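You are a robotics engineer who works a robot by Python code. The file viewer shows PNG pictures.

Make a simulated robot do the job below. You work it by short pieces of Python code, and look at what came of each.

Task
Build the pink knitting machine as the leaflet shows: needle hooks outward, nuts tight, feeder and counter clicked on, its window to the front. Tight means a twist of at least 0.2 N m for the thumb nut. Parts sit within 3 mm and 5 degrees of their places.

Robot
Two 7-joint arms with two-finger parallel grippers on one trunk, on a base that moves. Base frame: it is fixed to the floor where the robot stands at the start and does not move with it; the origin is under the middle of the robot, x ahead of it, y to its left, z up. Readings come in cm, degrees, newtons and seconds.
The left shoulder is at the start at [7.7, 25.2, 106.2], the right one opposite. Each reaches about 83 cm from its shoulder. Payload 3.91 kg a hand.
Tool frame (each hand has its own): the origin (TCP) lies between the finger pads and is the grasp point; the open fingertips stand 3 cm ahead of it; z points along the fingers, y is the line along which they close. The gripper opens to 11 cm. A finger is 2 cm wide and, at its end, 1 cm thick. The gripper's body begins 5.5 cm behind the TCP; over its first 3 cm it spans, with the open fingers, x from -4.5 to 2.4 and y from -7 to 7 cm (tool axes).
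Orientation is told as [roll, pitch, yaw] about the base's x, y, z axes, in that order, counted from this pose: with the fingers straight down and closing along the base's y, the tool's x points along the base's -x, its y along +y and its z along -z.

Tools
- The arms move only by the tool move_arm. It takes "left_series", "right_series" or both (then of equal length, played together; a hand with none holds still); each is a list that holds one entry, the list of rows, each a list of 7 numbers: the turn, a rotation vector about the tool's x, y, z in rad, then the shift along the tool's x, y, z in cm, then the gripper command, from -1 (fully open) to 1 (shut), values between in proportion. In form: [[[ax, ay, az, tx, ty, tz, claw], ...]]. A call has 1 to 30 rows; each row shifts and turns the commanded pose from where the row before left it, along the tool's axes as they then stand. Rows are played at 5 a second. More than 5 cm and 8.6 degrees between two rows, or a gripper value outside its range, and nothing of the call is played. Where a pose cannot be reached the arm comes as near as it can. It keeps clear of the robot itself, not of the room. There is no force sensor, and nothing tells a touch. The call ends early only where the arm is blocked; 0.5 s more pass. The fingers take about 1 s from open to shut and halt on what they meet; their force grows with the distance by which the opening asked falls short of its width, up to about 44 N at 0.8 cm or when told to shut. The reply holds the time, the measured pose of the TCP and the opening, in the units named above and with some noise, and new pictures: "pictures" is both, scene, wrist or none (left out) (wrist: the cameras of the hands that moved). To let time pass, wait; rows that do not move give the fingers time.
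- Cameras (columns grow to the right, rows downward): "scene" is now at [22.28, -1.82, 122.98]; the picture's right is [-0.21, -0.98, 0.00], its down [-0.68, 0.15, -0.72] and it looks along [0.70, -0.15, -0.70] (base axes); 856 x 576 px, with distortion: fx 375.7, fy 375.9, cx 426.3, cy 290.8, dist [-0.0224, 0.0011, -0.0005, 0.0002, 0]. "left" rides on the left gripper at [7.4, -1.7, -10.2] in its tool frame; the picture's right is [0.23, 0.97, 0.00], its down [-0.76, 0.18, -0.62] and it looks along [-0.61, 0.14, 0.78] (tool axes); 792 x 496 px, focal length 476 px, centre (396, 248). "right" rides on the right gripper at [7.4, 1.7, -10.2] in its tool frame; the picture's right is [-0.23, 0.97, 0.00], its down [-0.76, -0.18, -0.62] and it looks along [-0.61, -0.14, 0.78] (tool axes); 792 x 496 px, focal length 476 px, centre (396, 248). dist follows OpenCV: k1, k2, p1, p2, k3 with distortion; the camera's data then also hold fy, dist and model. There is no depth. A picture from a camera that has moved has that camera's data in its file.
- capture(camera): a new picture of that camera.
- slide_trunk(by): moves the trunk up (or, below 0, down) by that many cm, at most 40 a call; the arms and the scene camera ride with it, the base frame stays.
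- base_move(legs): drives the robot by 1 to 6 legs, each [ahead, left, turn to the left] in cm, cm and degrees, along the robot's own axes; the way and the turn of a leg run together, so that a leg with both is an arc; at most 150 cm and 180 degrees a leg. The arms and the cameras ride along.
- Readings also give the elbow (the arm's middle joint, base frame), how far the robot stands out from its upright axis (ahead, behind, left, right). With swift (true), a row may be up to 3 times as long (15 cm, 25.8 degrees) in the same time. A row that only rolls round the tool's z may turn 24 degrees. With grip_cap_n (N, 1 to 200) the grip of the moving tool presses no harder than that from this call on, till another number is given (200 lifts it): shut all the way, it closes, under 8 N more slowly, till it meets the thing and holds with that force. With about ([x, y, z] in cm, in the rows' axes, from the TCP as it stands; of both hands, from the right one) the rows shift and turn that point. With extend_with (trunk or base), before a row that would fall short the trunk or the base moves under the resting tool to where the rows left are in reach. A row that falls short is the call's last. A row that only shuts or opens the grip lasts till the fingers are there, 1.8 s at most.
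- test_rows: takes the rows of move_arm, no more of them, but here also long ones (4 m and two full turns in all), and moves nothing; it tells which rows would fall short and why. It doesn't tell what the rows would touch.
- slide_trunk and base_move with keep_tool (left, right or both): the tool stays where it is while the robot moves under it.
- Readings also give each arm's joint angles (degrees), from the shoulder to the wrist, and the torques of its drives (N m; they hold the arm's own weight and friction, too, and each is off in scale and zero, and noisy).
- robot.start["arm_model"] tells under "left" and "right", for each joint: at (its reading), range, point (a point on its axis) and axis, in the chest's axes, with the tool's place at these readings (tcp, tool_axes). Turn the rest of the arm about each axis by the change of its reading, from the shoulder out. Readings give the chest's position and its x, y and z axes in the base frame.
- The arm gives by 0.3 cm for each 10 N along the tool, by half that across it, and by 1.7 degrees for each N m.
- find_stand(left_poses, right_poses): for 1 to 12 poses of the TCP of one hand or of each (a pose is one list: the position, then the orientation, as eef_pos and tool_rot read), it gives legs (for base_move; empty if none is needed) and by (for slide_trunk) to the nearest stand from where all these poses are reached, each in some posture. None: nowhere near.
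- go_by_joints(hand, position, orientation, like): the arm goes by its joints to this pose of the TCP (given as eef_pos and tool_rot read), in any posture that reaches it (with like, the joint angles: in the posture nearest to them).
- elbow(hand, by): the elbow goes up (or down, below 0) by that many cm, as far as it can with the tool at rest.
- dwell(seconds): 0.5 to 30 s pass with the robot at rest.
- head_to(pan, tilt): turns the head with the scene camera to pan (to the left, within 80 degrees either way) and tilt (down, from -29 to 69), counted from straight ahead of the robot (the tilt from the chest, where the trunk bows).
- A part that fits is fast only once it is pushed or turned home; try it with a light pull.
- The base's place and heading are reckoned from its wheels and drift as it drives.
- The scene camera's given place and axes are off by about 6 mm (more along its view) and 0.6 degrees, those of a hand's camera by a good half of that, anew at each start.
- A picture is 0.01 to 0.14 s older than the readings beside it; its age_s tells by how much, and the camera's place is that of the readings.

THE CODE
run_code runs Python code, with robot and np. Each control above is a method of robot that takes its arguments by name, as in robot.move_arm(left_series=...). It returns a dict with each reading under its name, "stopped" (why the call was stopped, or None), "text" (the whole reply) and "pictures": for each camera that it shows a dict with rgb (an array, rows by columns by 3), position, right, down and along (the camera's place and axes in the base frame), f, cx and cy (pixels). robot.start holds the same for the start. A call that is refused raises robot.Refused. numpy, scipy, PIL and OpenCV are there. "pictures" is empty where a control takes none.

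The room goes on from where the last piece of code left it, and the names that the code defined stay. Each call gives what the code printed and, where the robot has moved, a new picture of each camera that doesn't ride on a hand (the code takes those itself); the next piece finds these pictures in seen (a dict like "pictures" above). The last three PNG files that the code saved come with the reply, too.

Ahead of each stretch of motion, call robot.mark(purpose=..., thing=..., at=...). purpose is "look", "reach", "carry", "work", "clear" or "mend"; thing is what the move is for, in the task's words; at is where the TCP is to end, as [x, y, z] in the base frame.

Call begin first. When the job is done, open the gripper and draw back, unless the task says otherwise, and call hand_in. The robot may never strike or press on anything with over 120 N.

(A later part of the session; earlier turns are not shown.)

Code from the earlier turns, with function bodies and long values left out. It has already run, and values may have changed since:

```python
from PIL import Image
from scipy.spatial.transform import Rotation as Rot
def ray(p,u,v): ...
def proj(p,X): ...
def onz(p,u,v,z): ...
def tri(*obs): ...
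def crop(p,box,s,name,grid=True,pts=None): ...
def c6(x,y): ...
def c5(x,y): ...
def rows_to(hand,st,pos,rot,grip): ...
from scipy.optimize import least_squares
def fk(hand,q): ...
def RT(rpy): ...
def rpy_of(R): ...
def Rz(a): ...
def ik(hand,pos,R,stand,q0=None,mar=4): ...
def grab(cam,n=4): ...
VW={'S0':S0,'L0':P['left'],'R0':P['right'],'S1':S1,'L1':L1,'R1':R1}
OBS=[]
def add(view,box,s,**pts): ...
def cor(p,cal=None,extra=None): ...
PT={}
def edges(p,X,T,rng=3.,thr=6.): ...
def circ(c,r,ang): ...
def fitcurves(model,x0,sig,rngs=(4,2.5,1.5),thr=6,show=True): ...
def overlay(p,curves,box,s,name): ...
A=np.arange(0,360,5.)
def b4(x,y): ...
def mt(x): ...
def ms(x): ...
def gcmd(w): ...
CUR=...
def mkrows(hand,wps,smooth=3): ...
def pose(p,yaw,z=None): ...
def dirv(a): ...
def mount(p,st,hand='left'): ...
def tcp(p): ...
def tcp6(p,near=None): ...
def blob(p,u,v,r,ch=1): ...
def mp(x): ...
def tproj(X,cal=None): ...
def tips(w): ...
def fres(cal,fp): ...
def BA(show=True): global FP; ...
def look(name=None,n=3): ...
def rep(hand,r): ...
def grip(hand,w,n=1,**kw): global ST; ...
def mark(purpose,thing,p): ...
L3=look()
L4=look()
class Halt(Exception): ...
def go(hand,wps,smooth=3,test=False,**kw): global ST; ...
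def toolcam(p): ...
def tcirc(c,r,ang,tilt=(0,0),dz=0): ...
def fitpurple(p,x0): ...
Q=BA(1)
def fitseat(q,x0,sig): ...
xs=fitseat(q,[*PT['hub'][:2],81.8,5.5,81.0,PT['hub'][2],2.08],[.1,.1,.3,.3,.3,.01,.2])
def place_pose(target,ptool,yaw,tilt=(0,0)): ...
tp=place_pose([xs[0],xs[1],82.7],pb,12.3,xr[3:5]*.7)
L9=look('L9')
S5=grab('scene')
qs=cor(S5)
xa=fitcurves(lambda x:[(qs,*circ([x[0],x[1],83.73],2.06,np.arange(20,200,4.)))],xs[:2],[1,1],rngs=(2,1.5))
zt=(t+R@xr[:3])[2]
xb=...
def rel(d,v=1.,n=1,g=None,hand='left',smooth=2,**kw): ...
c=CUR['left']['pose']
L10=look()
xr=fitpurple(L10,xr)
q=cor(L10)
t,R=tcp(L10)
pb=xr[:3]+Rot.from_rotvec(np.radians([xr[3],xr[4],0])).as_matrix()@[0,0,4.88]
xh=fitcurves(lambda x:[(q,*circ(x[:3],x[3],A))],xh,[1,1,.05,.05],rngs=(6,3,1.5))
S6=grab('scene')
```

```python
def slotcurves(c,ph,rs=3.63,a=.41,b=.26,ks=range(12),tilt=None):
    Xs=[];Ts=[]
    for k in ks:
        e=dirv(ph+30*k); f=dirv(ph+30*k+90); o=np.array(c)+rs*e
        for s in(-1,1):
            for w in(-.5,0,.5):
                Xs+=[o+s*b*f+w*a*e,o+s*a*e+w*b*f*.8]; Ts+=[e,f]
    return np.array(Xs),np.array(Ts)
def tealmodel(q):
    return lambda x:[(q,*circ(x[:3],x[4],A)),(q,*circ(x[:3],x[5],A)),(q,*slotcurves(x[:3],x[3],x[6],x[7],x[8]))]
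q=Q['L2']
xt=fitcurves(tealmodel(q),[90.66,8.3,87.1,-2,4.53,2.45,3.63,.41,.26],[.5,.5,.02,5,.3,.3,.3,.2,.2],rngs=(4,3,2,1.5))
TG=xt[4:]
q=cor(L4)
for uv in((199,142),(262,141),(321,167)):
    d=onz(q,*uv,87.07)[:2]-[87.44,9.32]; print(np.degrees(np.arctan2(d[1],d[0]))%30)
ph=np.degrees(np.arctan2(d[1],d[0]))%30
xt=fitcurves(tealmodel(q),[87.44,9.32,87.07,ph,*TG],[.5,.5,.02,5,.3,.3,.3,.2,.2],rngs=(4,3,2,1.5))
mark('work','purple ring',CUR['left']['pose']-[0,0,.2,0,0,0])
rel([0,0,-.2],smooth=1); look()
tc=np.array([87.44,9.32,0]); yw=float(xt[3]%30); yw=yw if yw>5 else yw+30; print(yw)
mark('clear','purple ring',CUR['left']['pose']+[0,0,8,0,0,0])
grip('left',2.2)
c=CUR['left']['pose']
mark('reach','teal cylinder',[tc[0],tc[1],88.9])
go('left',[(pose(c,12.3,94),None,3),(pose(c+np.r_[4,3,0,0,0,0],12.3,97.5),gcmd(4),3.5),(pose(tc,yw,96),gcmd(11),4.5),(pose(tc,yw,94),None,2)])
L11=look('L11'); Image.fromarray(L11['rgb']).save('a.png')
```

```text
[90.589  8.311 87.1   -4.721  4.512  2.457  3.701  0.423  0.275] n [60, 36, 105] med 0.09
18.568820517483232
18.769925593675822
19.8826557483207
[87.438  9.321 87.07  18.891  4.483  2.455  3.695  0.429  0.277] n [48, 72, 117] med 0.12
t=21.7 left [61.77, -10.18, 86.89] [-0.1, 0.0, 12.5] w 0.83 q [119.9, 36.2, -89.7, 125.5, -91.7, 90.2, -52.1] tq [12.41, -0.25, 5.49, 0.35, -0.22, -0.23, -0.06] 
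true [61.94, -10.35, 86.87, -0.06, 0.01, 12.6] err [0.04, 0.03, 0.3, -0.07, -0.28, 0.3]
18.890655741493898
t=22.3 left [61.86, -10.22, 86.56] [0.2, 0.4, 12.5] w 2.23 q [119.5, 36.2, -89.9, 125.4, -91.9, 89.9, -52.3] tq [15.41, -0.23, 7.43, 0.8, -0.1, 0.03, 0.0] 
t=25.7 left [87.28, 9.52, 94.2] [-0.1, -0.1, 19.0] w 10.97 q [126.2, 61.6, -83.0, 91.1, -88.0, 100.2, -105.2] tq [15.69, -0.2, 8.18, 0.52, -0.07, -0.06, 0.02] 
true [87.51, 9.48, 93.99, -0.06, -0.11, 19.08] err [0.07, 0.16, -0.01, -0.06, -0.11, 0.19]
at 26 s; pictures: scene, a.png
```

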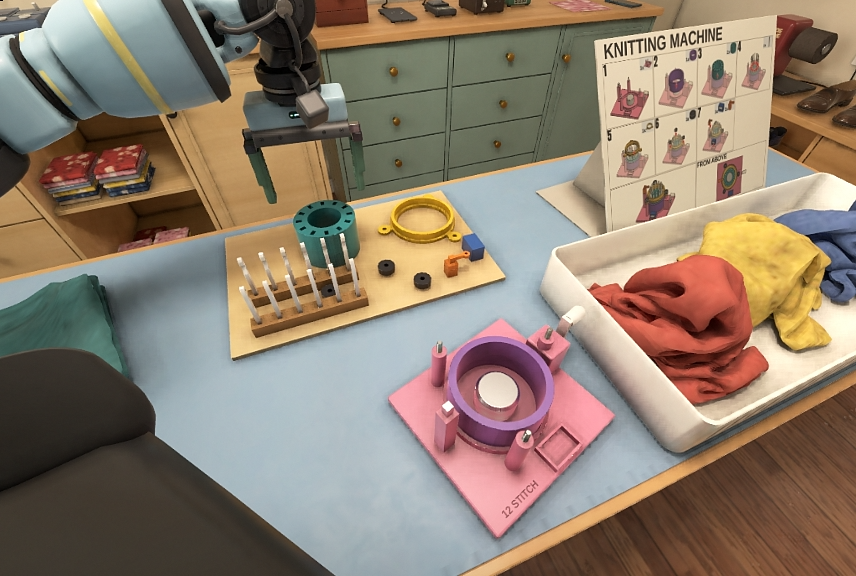

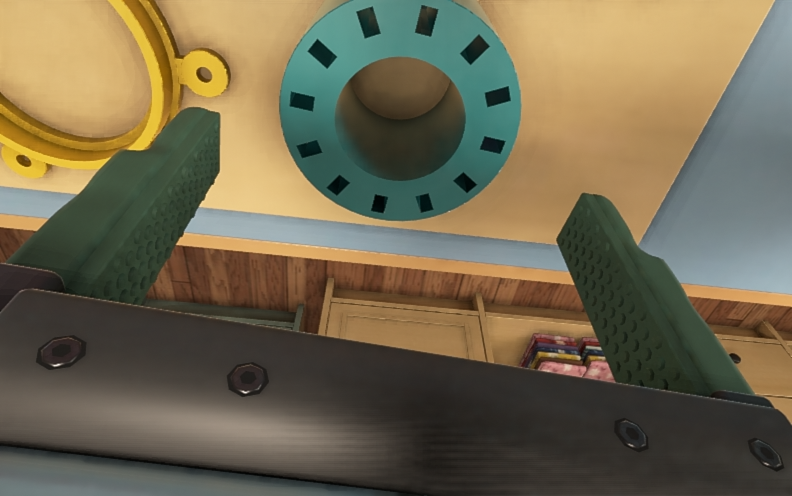

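```python
q=cor(L11)
xt=fitcurves(tealmodel(q),[87.44,9.32,87.07,18.9,4.5,2.456,3.7,.425,.276],[.5,.5,.5,5,.01,.01,.005,.2,.2],rngs=(8,4,2,1.5))
assert np.linalg.norm(xt[:2]-[87.44,9.32])<.5
gp=np.array([xt[0]-.03,xt[1]-.07,87.05-1.12+2.89]); yw=xt[3]
mark('reach','teal cylinder',gp)
go('left',[(pose(gp,yw),None,1.8)])
L12=look(); q=cor(L12)
xt=fitcurves(tealmodel(q),xt,[.5,.5,.5,5,.01,.01,.005,.2,.2],rngs=(8,4,2,1.5))
assert np.linalg.norm(xt[:2]-gp[:2])<.35
grip('left',0,grip_cap_n=35)
L13=look()
def fitteal_tool(p,x0):
    q=toolcam(p)
    def m(x):
        R=Rot.from_rotvec(np.radians([x[4],x[5],0])).as_matrix(); o=[]
        for X,T in (circ([0,0,0],4.5,A),circ([0,0,0],2.456,A),slotcurves([0,0,0],x[3],3.7,.425,.276)): o.append((q,X@R.T+x[:3],T@R.T))
        return o
    return fitcurves(m,x0,[.5,.5,.5,3,2,2],rngs=(8,4,2,1.5))
xtt=fitteal_tool(L13,[0,0,1.77,0,0,0])
Image.fromarray(L13['rgb']).save('a.png')
```

```text
[87.525  9.342 86.975 18.981  4.5    2.459  3.7    0.43   0.278] n [62, 69, 144] med 0.1
t=27.1 left [87.38, 9.42, 88.97] [-0.1, -0.1, 19.0] w 10.97 q [120.5, 62.5, -84.3, 92.4, -90.7, 94.0, -105.0] tq [15.21, 0.98, 8.19, 0.75, -0.08, -0.1, 0.01] 
true [87.46, 9.53, 88.7, -0.12, -0.09, 18.99] err [-0.03, 0.26, -0.12, -0.12, -0.09, 0.01]
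[87.479  9.425 86.964 18.877  4.49   2.462  3.7    0.432  0.281] n [70, 68, 144] med 0.1
t=28.1 left [87.37, 9.42, 88.95] [-0.1, -0.1, 19.0] w 9.0 q [120.4, 62.5, -84.3, 92.5, -90.8, 94.0, -105.0] tq [15.71, 0.26, 8.2, 0.59, -0.08, -0.02, 0.01] 
true [87.44, 9.54, 88.68, -0.14, -0.1, 18.99] err [-0.05, 0.26, -0.14, -0.14, -0.1, 0.01]
[ 0.019 -0.004  1.699  0.105 -0.087  0.14 ] n [70, 71, 143] med 0.2
at 28 s; pictures: scene, a.png
```

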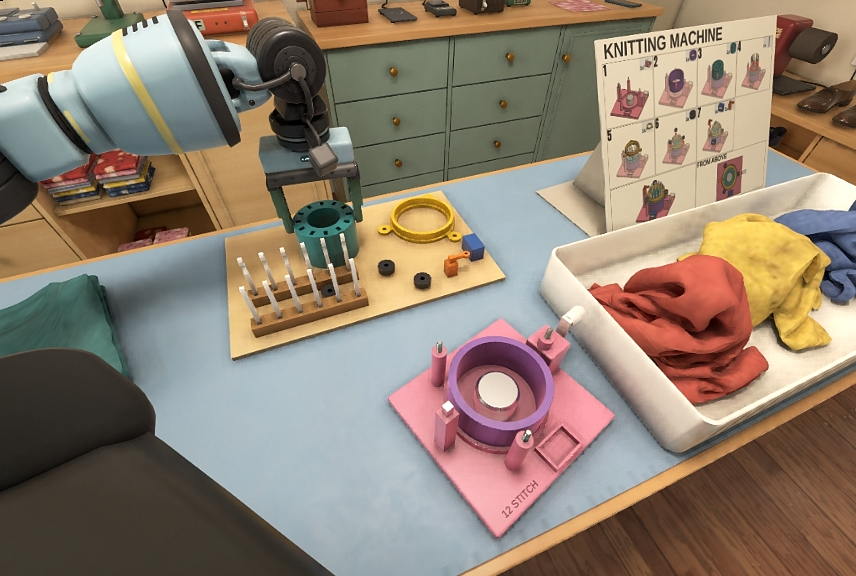

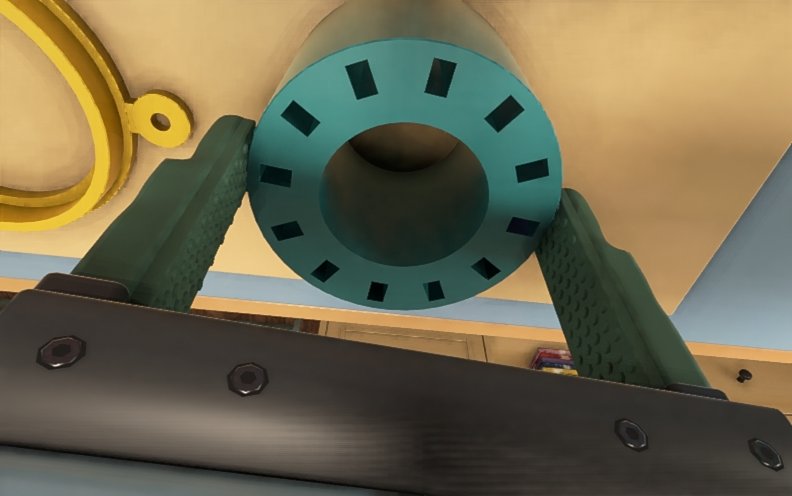

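```python
C=np.array([63.05,-15.2])
c=CUR['left']['pose']; MY=12.4
tp=pose([C[0],C[1],94.9],MY)
mark('carry','teal cylinder',[C[0],C[1],89.1])
go('left',[(pose(c,c[5],93),None,2.5),(pose(c,c[5],100.5),None,3.5),(pose(tp,MY,99.8),None,4.5),(tp,None,1.8)])
L14=look('L14'); S7=grab('scene'); VW['S7']=S7
xtt=fitteal_tool(L14,xtt)
Image.fromarray(L14['rgb']).save('a.png'); crop(S7,(420,320,570,470),7,'b.png')
```

```text
t=32.1 left [62.82, -15.29, 94.83] [0.3, -0.1, 12.7] w 8.99 q [129.8, 27.4, -83.5, 114.0, -80.0, 96.6, -53.9] tq [17.27, 0.66, 8.46, -0.6, -0.05, -0.05, 0.01] 
true [62.88, -15.31, 94.94, 0.27, -0.11, 12.71] err [-0.17, -0.11, 0.04, 0.27, -0.11, 0.31]
[ 0.023 -0.006  1.693  0.098 -0.131  0.097] n [67, 71, 142] med 0.17
at 32 s; pictures: scene, a.png, b.png
```

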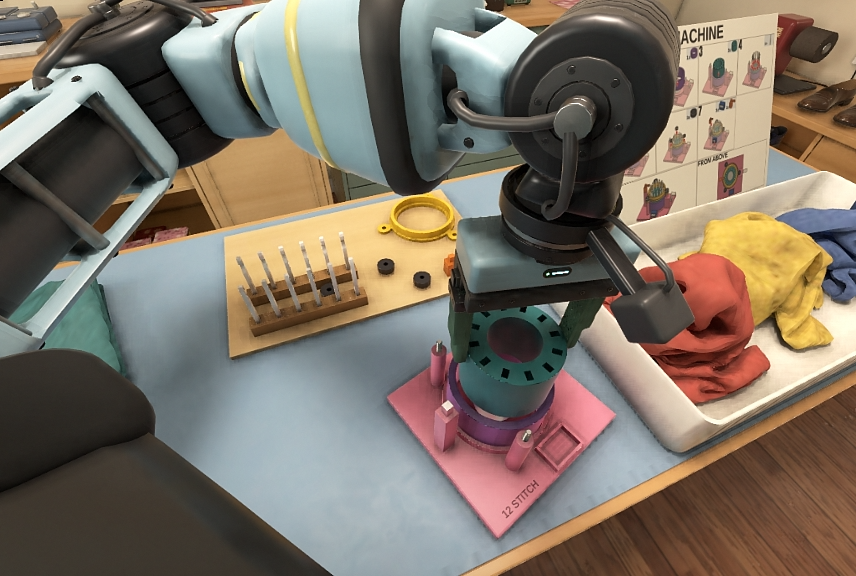

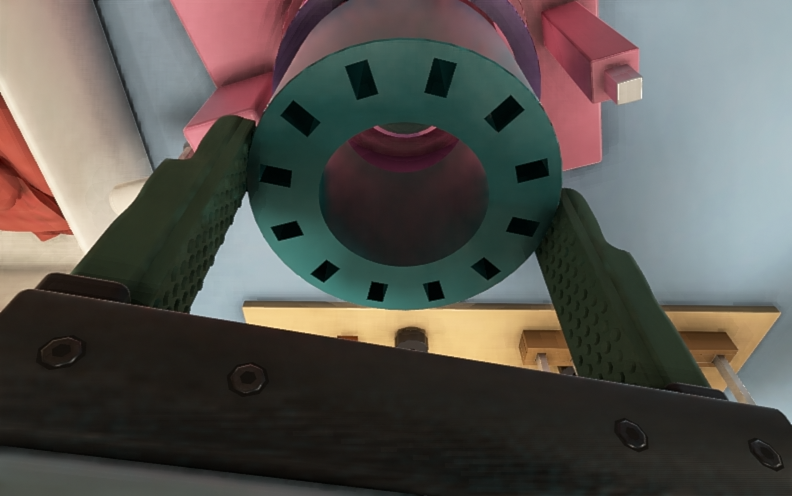

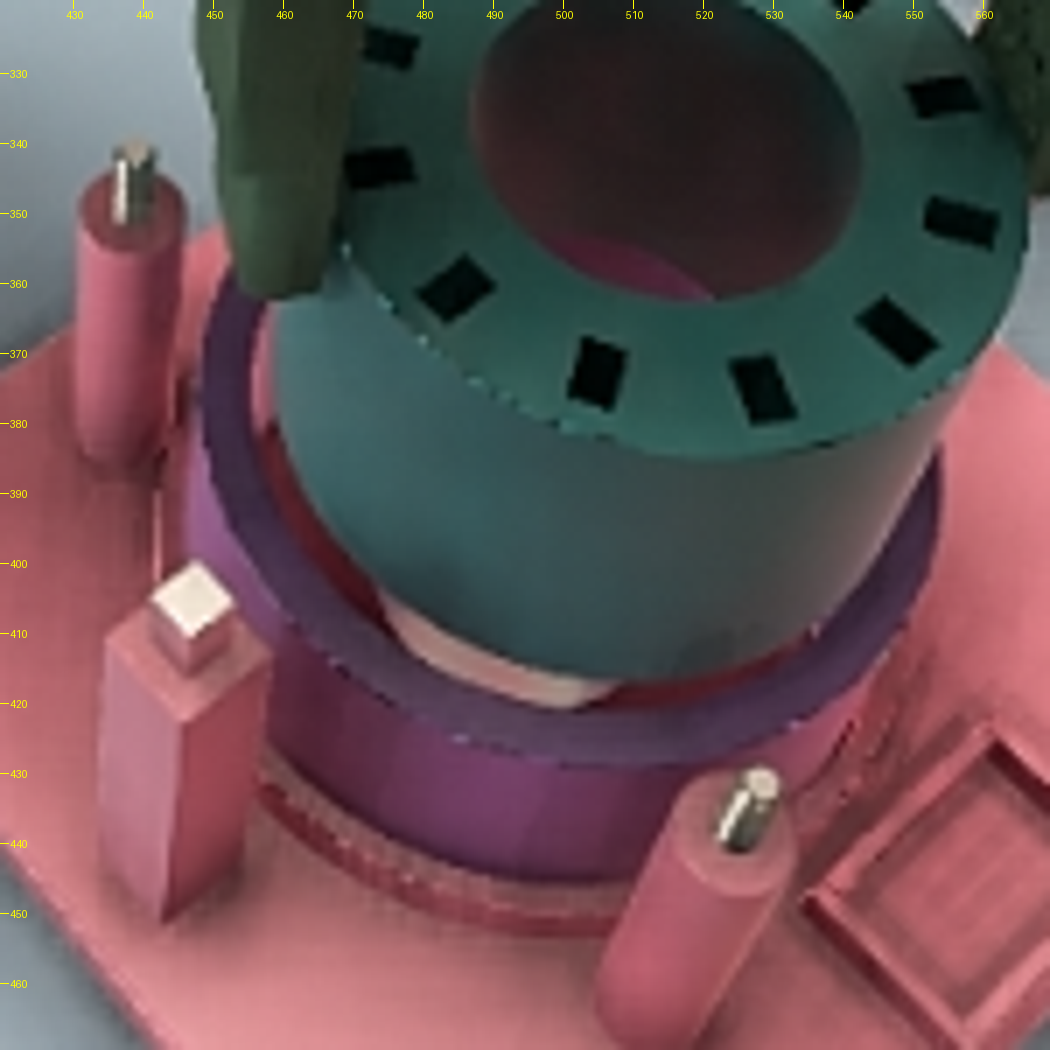

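```python
q=cor(L14); qs=cor(S7); t,R=tcp(L14)
Rt=Rot.from_rotvec(np.radians([xtt[4],xtt[5],0])).as_matrix()
top=t+R@xtt[:3]; bot=t+R@(xtt[:3]+Rt@[0,0,6.2]); print('teal top',top,'bottom',bot)
an=np.r_[np.arange(95,150,2.),np.arange(-115,-60,2.)]
xa=fitcurves(lambda x:[(q,*circ(x[:3],5.404,an)),(q,*circ(x[:3],4.625,np.r_[np.arange(125,160,2.),np.arange(-125,-95,2.)]))],[62.95,-15.2,86.05],[1,1,.1],rngs=(4,2,1.5),thr=4)
overlay(q,[circ(xa[:3],5.404,A)[0],circ(xa[:3],4.625,A)[0],circ(bot,4.5,A)[0]],(250,0,570,140),4,'a.png')
xb=fitcurves(lambda x:[(qs,*circ(x[:3],5.404,np.arange(70,290,3.))),(qs,*circ(x[:3],4.625,np.arange(80,240,3.)))],[62.95,-15.2,86.05],[1,1,.1],rngs=(2,1.5),thr=4)
xc=fitcurves(lambda x:[(qs,*circ(x[:3],4.5,np.arange(130,260,3.))),(qs,*circ(x[:3],2.456,A)),(qs,*slotcurves(x[:3],12.7,3.7,.43,.278,ks=range(3,10))),(qs,*circ([x[3],x[4],x[2]-6.2],4.5,np.arange(120,220,3.)))],[*top,*bot[:2]],[1,1,.1,1,1],rngs=(2,1.5),thr=4)
print('hand offset',xa[:2]-bot[:2],'scene offset',xb[:2]-xc[3:5],xb[:2]-xc[:2])
```

```text
teal top [ 62.85986267 -15.31245101  93.24875394] bottom [ 62.85165837 -15.2700049   87.04890466]
[ 62.935 -15.083  86.208] n [35, 23] med 0.24
[ 62.925 -15.164  86.042] n [65, 51] med 0.22
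[ 62.825 -15.342  93.082  62.82  -15.306] n [42, 72, 84, 33] med 0.14
hand offset [0.0834466  0.18678449] scene offset [0.10524049 0.14214023] [0.10053416 0.17870981]
at 32 s; pictures: a.png
```

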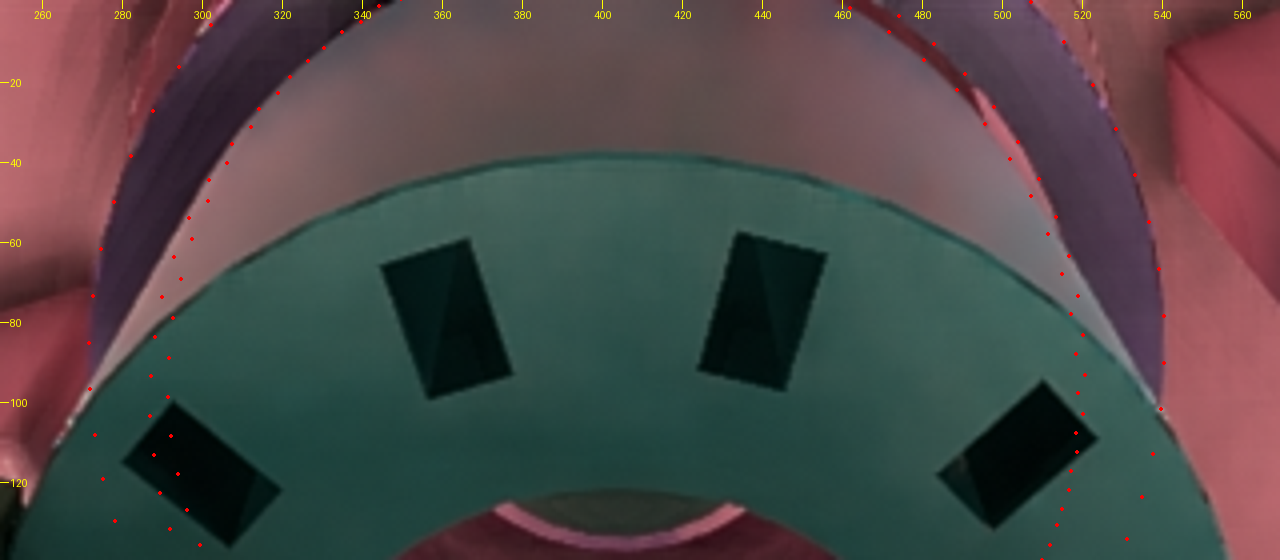

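```python
c=CUR['left']['pose']; d=np.array([.10,.18,0,-.2,.08,-.2])
go('left',[(c+d+[0,0,-.5,0,0,0],None,.4),(c+d+[0,0,-1.5,0,0,0],None,.5),(c+d+[0,0,-5.8,0,0,0],None,.9)],smooth=2)
L15=look(); xtt=fitteal_tool(L15,xtt); t,R=tcp(L15); print('top',t+R@xtt[:3])
S8=grab('scene')
Image.fromarray(L15['rgb']).save('a.png'); crop(S8,(420,320,570,470),7,'b.png')
```

```text
t=34.5 left [62.88, -14.91, 89.33] [-0.2, 0.1, 12.1] w 8.99 q [124.0, 28.7, -87.1, 116.4, -87.3, 92.4, -54.1] tq [16.45, 1.96, 7.49, 0.01, -0.15, 0.8, -0.07] 
true [63.07, -14.97, 89.1, -0.13, 0.04, 12.18] err [-0.08, 0.05, 0.0, 0.07, -0.04, -0.02]
[ 0.022 -0.007  1.692  0.075 -0.189 -0.016] n [64, 71, 142] med 0.21
top [ 63.04817518 -14.98469929  87.40844642]
at 35 s; pictures: scene, a.png, b.png
```

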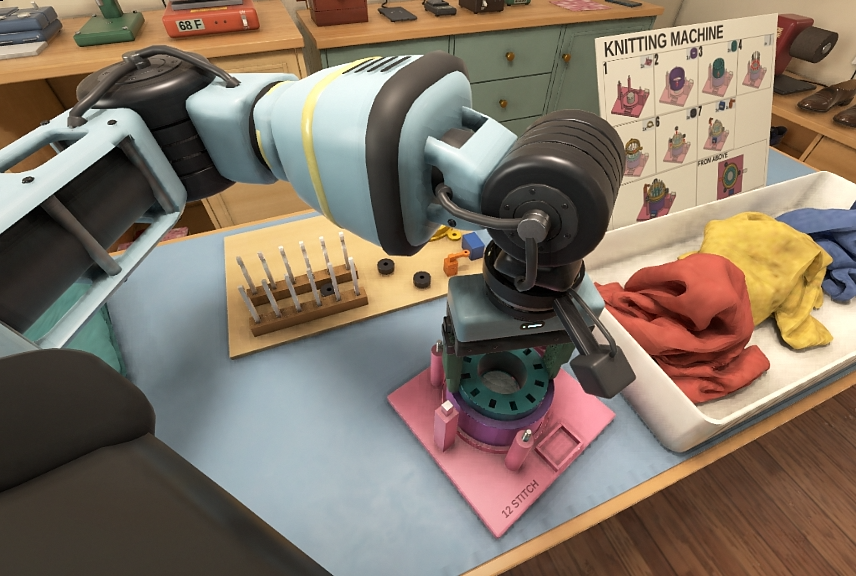

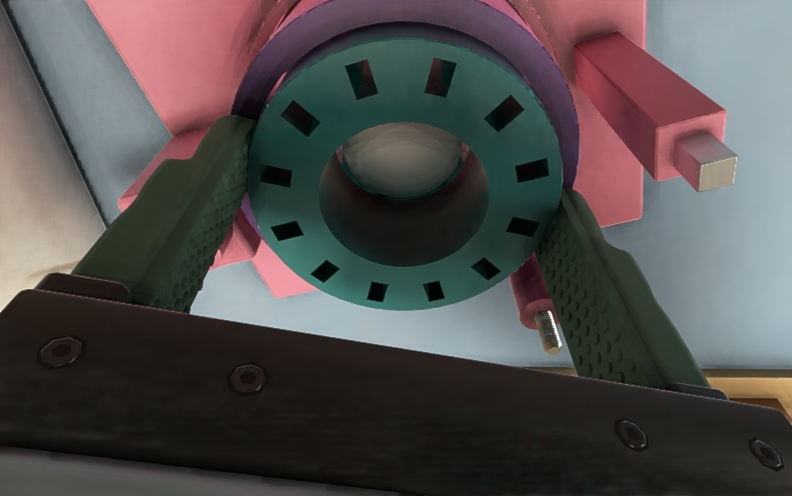

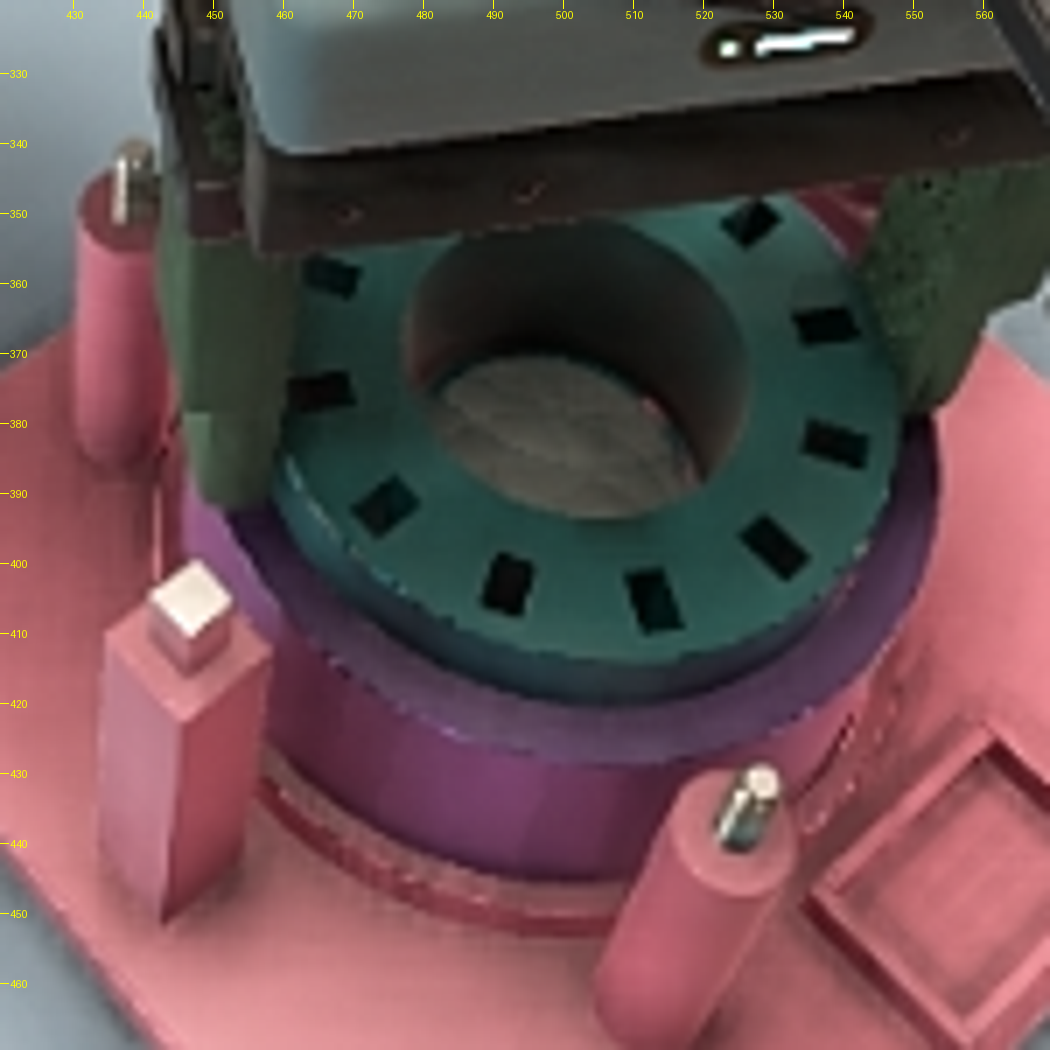

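```python
q=cor(L15)
xa=fitcurves(lambda x:[(q,*circ(x[:3],5.404,np.arange(105,280,2.)))],[63,-15.1,86.05],[1,1,.5],rngs=(5,2,1.5),thr=4)
crop(L4,(0,0,240,110),5,'a.png')
crop(L3,(0,0,240,110),5,'b.png')
crop(S8,(225,220,380,345),8,'c.png')
```

```text
[ 63.097 -14.993  85.972] n [59] med 0.21
at 35 s; pictures: a.png, b.png, c.png
```

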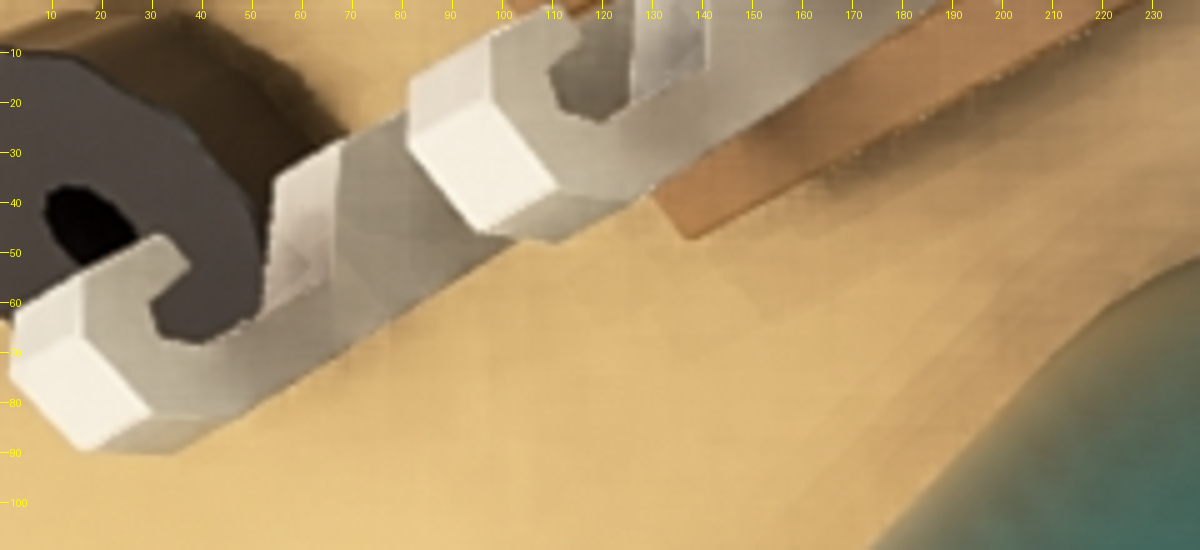

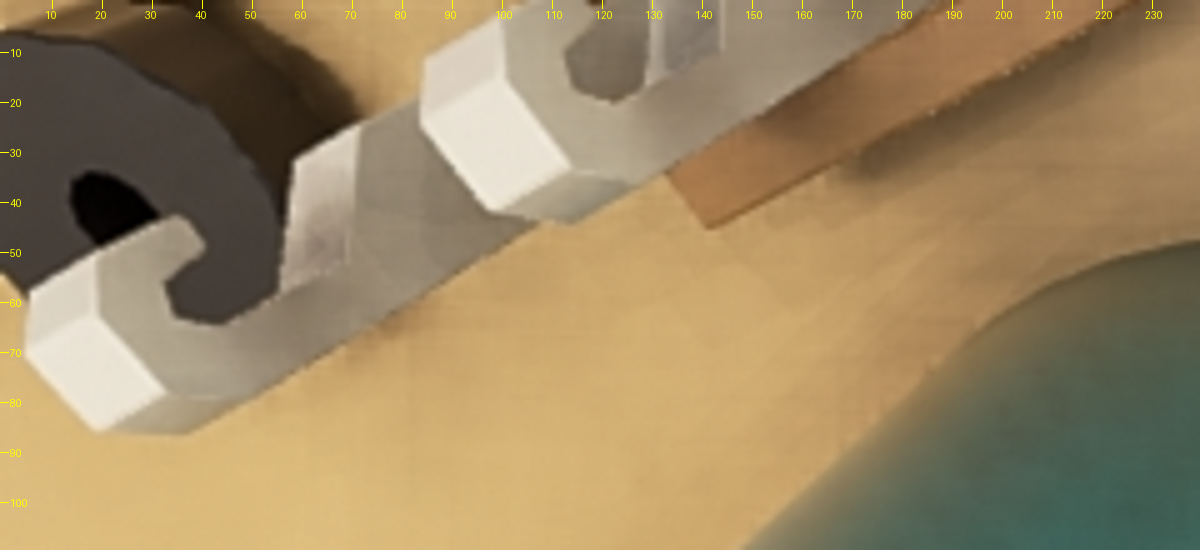

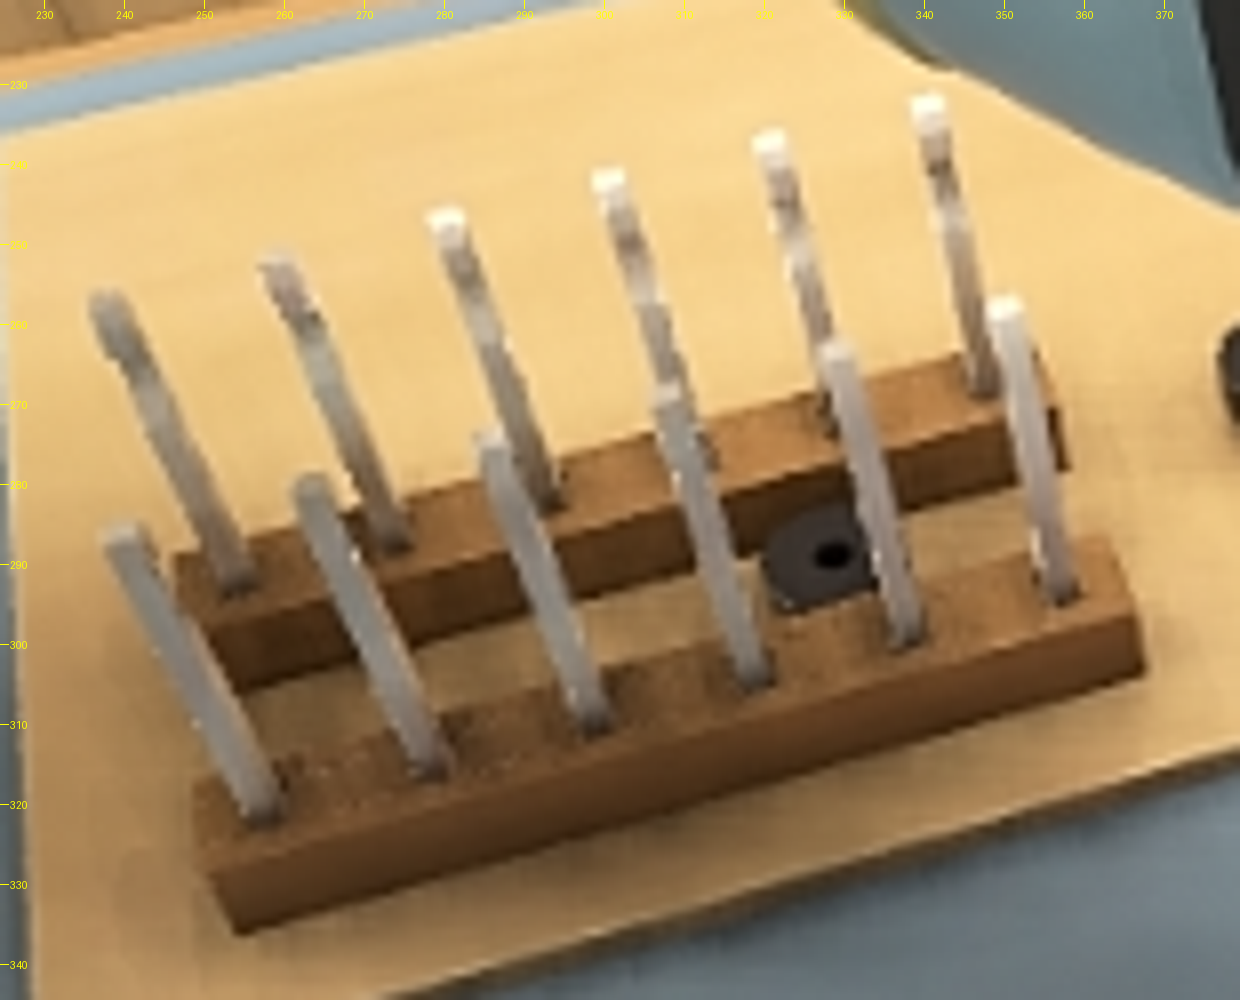

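```python
for k in 'n5 n4 f5 f4 f3'.split(): print(k,PT[k].round(2))
NT={}
for k in ['n%d'%i for i in range(6)]+['f%d'%i for i in range(6)]:
    o=[o for o in OBS if o[1]==k and o[0]=='S1']
    if o: NT[k]=onz(Q['S1'],o[0][2],o[0][3],88.9); print(k,NT[k].round(2))
PY=115.5
c=CUR['left']['pose']; h=pose(NT['n5'],PY,94.2)
wp=[(pose(c,c[5],94),None,2.5),(pose(c+np.r_[3,4,0,0,0,0],c[5]+25,96),gcmd(7),3),(h,gcmd(2.2),4.5)]
go('left',wp,test=True)
mark('clear','teal cylinder',pose(c,0,94))
grip('left',10.1)
mark('reach','needle',pose(NT['n5'],PY,89))
go('left',wp)
L16=look('L16'); S9=grab('scene'); VW['S9']=S9
crop(L16,(200,0,792,330),2,'a.png',pts=proj(cor(L16),np.array(list(NT.values()))))
```

```text
n5 [76.9   2.91 88.63]
n4 [75.69  5.25 88.73]
f5 [81.41  5.05 88.95]
f4 [80.32  7.4  88.91]
f3 [79.16  9.7  88.96]
n0 [71.08 14.5  88.9 ]
n1 [72.16 12.15 88.9 ]
n2 [73.22  9.8  88.9 ]
n4 [75.5   5.15 88.9 ]
n5 [76.6   2.78 88.9 ]
f0 [75.89 16.8  88.9 ]
f1 [77.06 14.48 88.9 ]
f2 [78.16 12.14 88.9 ]
f3 [79.2   9.71 88.9 ]
f4 [80.3   7.37 88.9 ]
f5 [81.48  5.06 88.9 ]
18 every row is in reach
t=35.2 left [63.14, -14.82, 89.2] [-0.2, 0.1, 12.2] w 10.07 q [124.0, 28.9, -87.1, 116.4, -87.3, 92.4, -54.2] tq [17.08, -0.42, 7.88, 0.14, -0.06, -0.02, 0.02] 
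t=39.4 left [76.63, 3.09, 94.31] [0.1, 0.1, 115.8] w 2.17 q [128.9, 60.8, -86.3, 113.5, -82.9, 97.4, 15.2] tq [14.02, -1.46, 7.83, -0.18, -0.06, -0.09, 0.0] 
true [76.63, 3.06, 94.17, 0.08, -0.03, 115.96] err [0.03, 0.28, -0.03, 0.08, -0.03, 0.46]
at 39 s; pictures: scene, a.png
```

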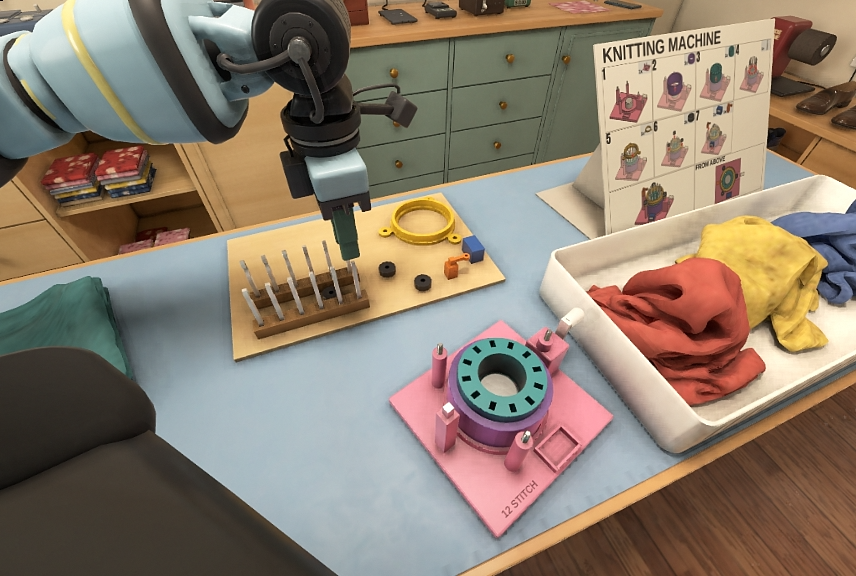

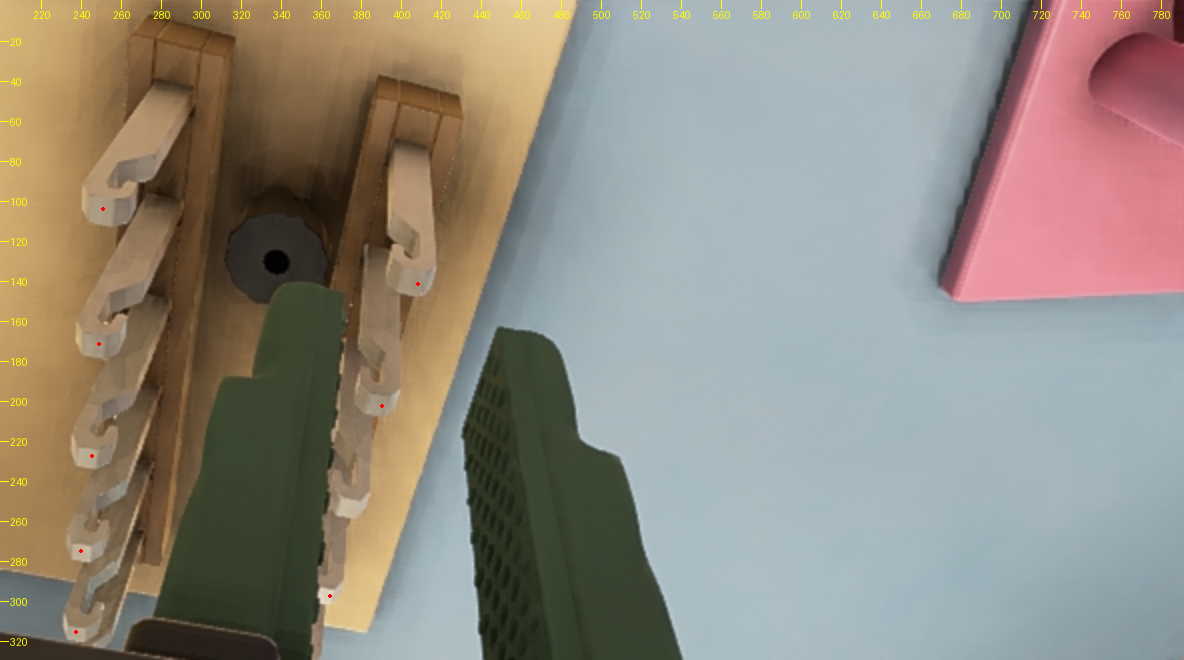

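```python
crop(L16,(350,30,450,270),6,'a.png')
crop(L16,(220,10,330,330),4,'b.png')
b=blob(L16,337.5,130.3,12); print(b)
crop(L16,(650,120,710,170),8,'c.png',pts=proj(cor(L16),PT['cBL']))
```

```text
(np.float64(337.8628800917958), np.float64(130.58997896347293))
at 39 s; pictures: a.png, b.png, c.png
```

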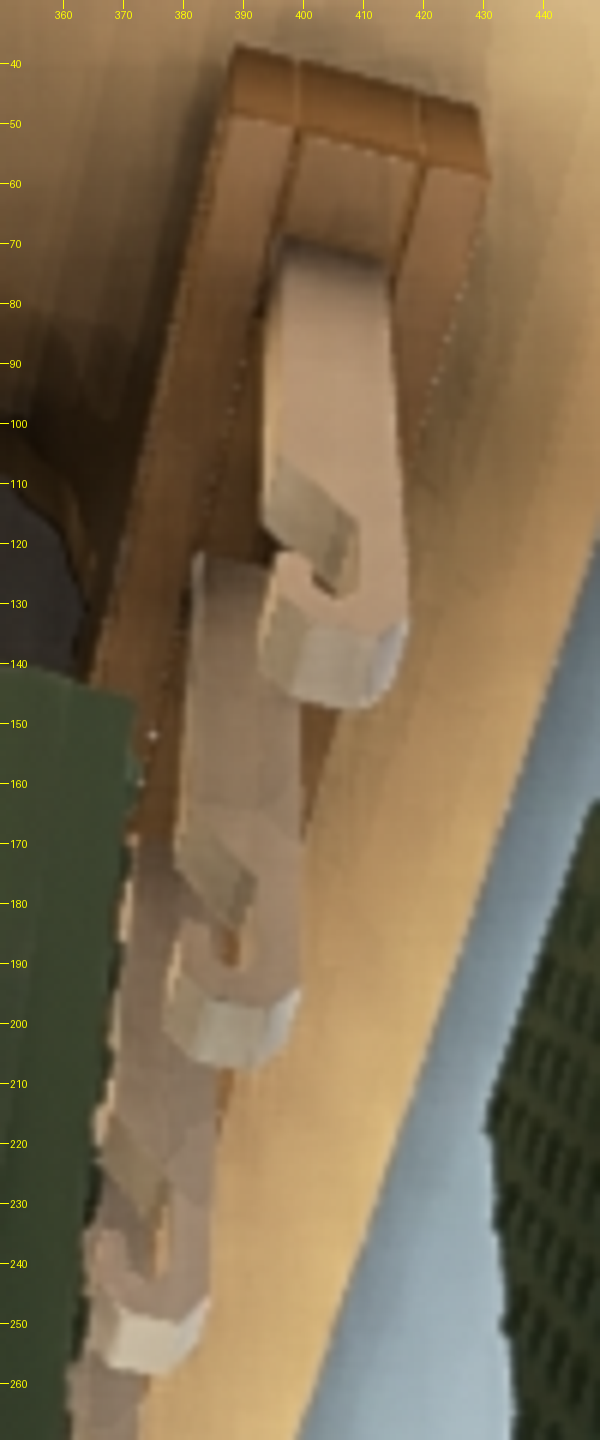

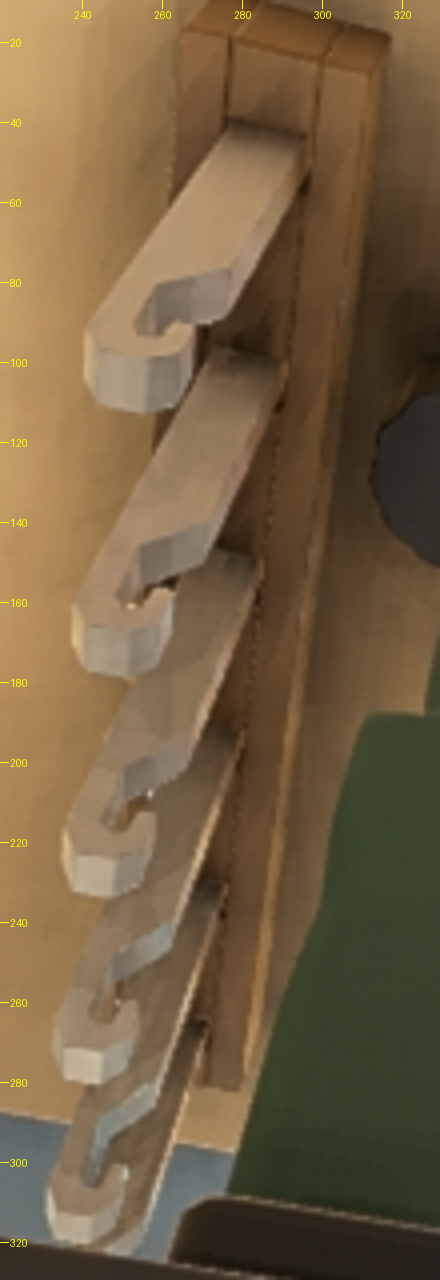

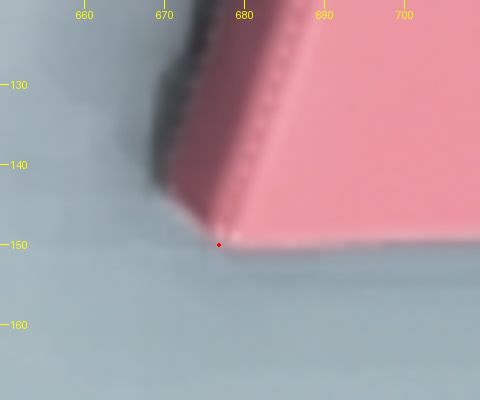

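```python
VW['L4']=L4
add('L16',(350,30),6,n5=(345,680),n4=(228,1035),n3=(145,1343))
add('L16',(220,10),4,f5=(133,385),f4=(117,652),f3=(100,875),f2=(83,1063),f1=(77,1226))
add('L16',(0,0),1,nutC=(b[0]+.5,b[1]+.5),tFL=(383.7,316))
add('L4',(0,0),5,f5=(81,397),f4=(483,167))
VW['S8']=S8
add('S8',(225,220),8,nutC=(832,554),f5=(928,105),f4=(770,143),f3=(608,181),f2=(448,219),f1=(277,260),f0=(107,303),n5=(1005,308),n4=(838,352),n3=(670,396),n2=(492,438),n1=(312,485),n0=(123,535))
Q=BA(1)
for k in ['n%d'%i for i in range(6)]+['f%d'%i for i in range(6)]+['nutC','nutB','nutA','hub']: print(k,PT[k].round(2))
q=Q['L16']
# f5 side profile, on the plane of its right face
e=dirv(205.5); f=dirv(-64.5); o=PT['f5']+.22*f
def onplane(q,u,v,o,nrm):
    a,d=ray(q,u,v); return a+d*((o-a)@nrm)/(d@nrm)
for xy in [(111,356),(152,359),(85,330),(181,348),(192,325),(163,322),(150,334),(135,322),(155,283),(230,268),(228,117),(303,134)]:
    X=onplane(q,220+xy[0]/4-.5,10+xy[1]/4-.5,o,f)-o; print(xy,round(X@e,2),round(X[2],2))
```

```text
scene [0.18 0.28 0.23] [-0.12  0.11  1.85] sd [0.13 0.14 0.1 ] [0.12 0.14 0.14]
left [-0.01 -0.21 -0.4 ] [-0.14 -0.18  0.17] sd [0.11 0.1  0.08] [0.03 0.09 0.11]
right [ 0.19  0.14 -0.18] [ 0.15 -0.31 -0.25] sd [0.18 0.18 0.16] [0.18 0.18 0.16]
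odo [-0.08  0.05  0.28] finger [0.99 0.08 2.9 ] [ 0.2  0.3 -0.1  0.3 -0.1  0.1 -0.3  0.2 -0.2 -0.3  0.1 -0.1  0.2 -0.5]
L0 rms 0.34 [-0.   -0.02 -0.01] [ 0.02 -0.01  0.04] []
L1 rms 0.21 [ 0.01 -0.01  0.  ] [0.04 0.03 0.02] []
L16 rms 0.08 [-0.   -0.01  0.02] [ 0.01 -0.04  0.01] []
L2 rms 0.01 [0. 0. 0.] [-0.    0.01 -0.02] []
L4 rms 0.04 [-0.  0. -0.] [-0.03 -0.01 -0.01] []
L8 rms 0.05 [-0.02  0.01 -0.  ] [-0.02 -0.01 -0.05] []
R0 rms 0.24 [ 0.01 -0.    0.01] [0.   0.02 0.02] []
R1 rms 0.5 [-0.    0.01  0.  ] [-0.02  0.   -0.02] []
S0 rms 0.3 [ 0.   -0.    0.01] [-0.03 -0.    0.01] []
S1 rms 0.25 [ 0. -0. -0.] [ 0.03  0.   -0.01] []
S8 rms 0.17 [-0.01  0.   -0.01] [ 0.    0.01 -0.  ] []
n0 [67.94 11.93 92.47]
n1 [69.46 10.19 91.91]
n2 [68.22  6.69 94.26]
n3 [74.45  7.51 88.86]
n4 [75.59  5.18 88.86]
n5 [76.63  2.79 88.96]
f0 [76.43 17.22 88.36]
f1 [77.   14.46 88.9 ]
f2 [78.15 12.12 88.9 ]
f3 [79.21  9.77 88.87]
f4 [80.3   7.39 88.89]
f5 [81.42  5.04 88.91]
nutC [77.46  7.   82.09]
nutB [82.99 -0.16 82.14]
nutA [80.62 -5.69 82.16]
hub [ 62.93 -15.19  83.68]
(111, 356) -0.18 0.02
(152, 359) 0.12 -0.1
(85, 330) -0.49 -0.36
(181, 348) 0.28 -0.44
(192, 325) 0.26 -0.96
(163, 322) 0.03 -0.88
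(150, 334) -0.0 -0.58
(135, 322) -0.17 -0.75
(155, 283) -0.21 -1.67
(230, 268) 0.3 -2.42
(228, 117) -0.56 -6.62
(303, 134) 0.24 -6.68
at 39 s; pictures: none, as the robot has not moved
```

```python
LOG=[]
for tr,er in [([61.73,-10.24,88.36,.13,.07,12.57],[-.05,.11,-.01,.13,-.23,.27]),([87.51,9.48,93.99,-.06,-.11,19.08],[.07,.16,-.01,-.06,-.11,.19]),([87.46,9.53,88.7,-.12,-.09,18.99],[-.03,.26,-.12,-.12,-.09,.01]),([62.88,-15.31,94.94,.27,-.11,12.71],[-.17,-.11,.04,.27,-.11,.31]),([76.63,3.06,94.17,.08,-.03,115.96],[.03,.28,-.03,.08,-.03,.46])]:
    LOG.append([np.array(tr)-er,np.array(tr)])
def appl(x,c):
    D=Rot.from_rotvec(np.radians(x[3:])).as_matrix(); o=np.array([70,-5,92.])
    e=rpy_of(D@RT(c[3:])); e[2]=c[5]+(e[2]-c[5]+180)%360-180
    return np.r_[o+D@(c[:3]-o)+x[:3],e]
def resync(show=True):
    s=least_squares(lambda x:np.concatenate([(appl(x,c)-m)/[.09,.09,.09,.2,.2,.25] for c,m in LOG[-30:]]),np.zeros(6),loss='soft_l1')
    if show: print('resync',s.x.round(2),'rms',np.sqrt((np.array([appl(s.x,c)-m for c,m in LOG[-30:]])**2).mean(0)).round(2))
    for l in LOG: l[0]=appl(s.x,l[0])
    CUR['left']['pose']=appl(s.x,CUR['left']['pose'])
resync()
def look(name=None,n=3,log=False):
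    p=grab('left',n); m=tcp6(p); e=m-CUR['left']['pose']; print('true',m.round(2).tolist(),'err',e.round(2).tolist())
    p['cmd']=CUR['left']['pose'].copy()
    if log: LOG.append([CUR['left']['pose'].copy(),m])
    if name: VW[name]=p
    return p
gp=pose(PT['n5'],PY,88.7)
mark('reach','needle',gp)
go('left',[(pose(gp,PY,92.5),None,1.5),(gp,None,1.6)],smooth=2)
L17=look(log=True)
grip('left',0,grip_cap_n=18)
L18=look()
a=Image.fromarray(L17['rgb']).crop((300,0,500,330)); b=Image.fromarray(L18['rgb']).crop((300,0,500,330))
Image.fromarray(np.hstack([a,b])).resize((1200,990),Image.BICUBIC).save('a.png')
```

```text
resync [-0.    0.14 -0.03  0.03 -0.04  0.2 ] rms [0.11 0.12 0.06 0.15 0.09 0.16]
t=40.9 left [76.68, 2.83, 88.71] [0.2, 0.1, 115.4] w 2.17 q [122.7, 61.0, -88.5, 114.4, -88.7, 91.7, 14.7] tq [14.16, -0.04, 7.92, 0.49, -0.1, -0.07, 0.01] 
true [76.65, 2.85, 88.59, 0.2, 0.0, 115.37] err [0.01, 0.06, -0.11, 0.2, 0.0, -0.13]
t=42.0 left [76.67, 2.83, 88.7] [0.2, 0.1, 115.4] w 0.74 q [122.7, 61.0, -88.5, 114.4, -88.7, 91.7, 14.7] tq [14.53, 0.04, 7.99, 0.28, -0.03, -0.03, -0.03] 
true [76.64, 2.84, 88.58, 0.2, 0.01, 115.38] err [0.01, 0.06, -0.12, 0.2, 0.01, -0.12]
at 42 s; pictures: scene, a.png
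```

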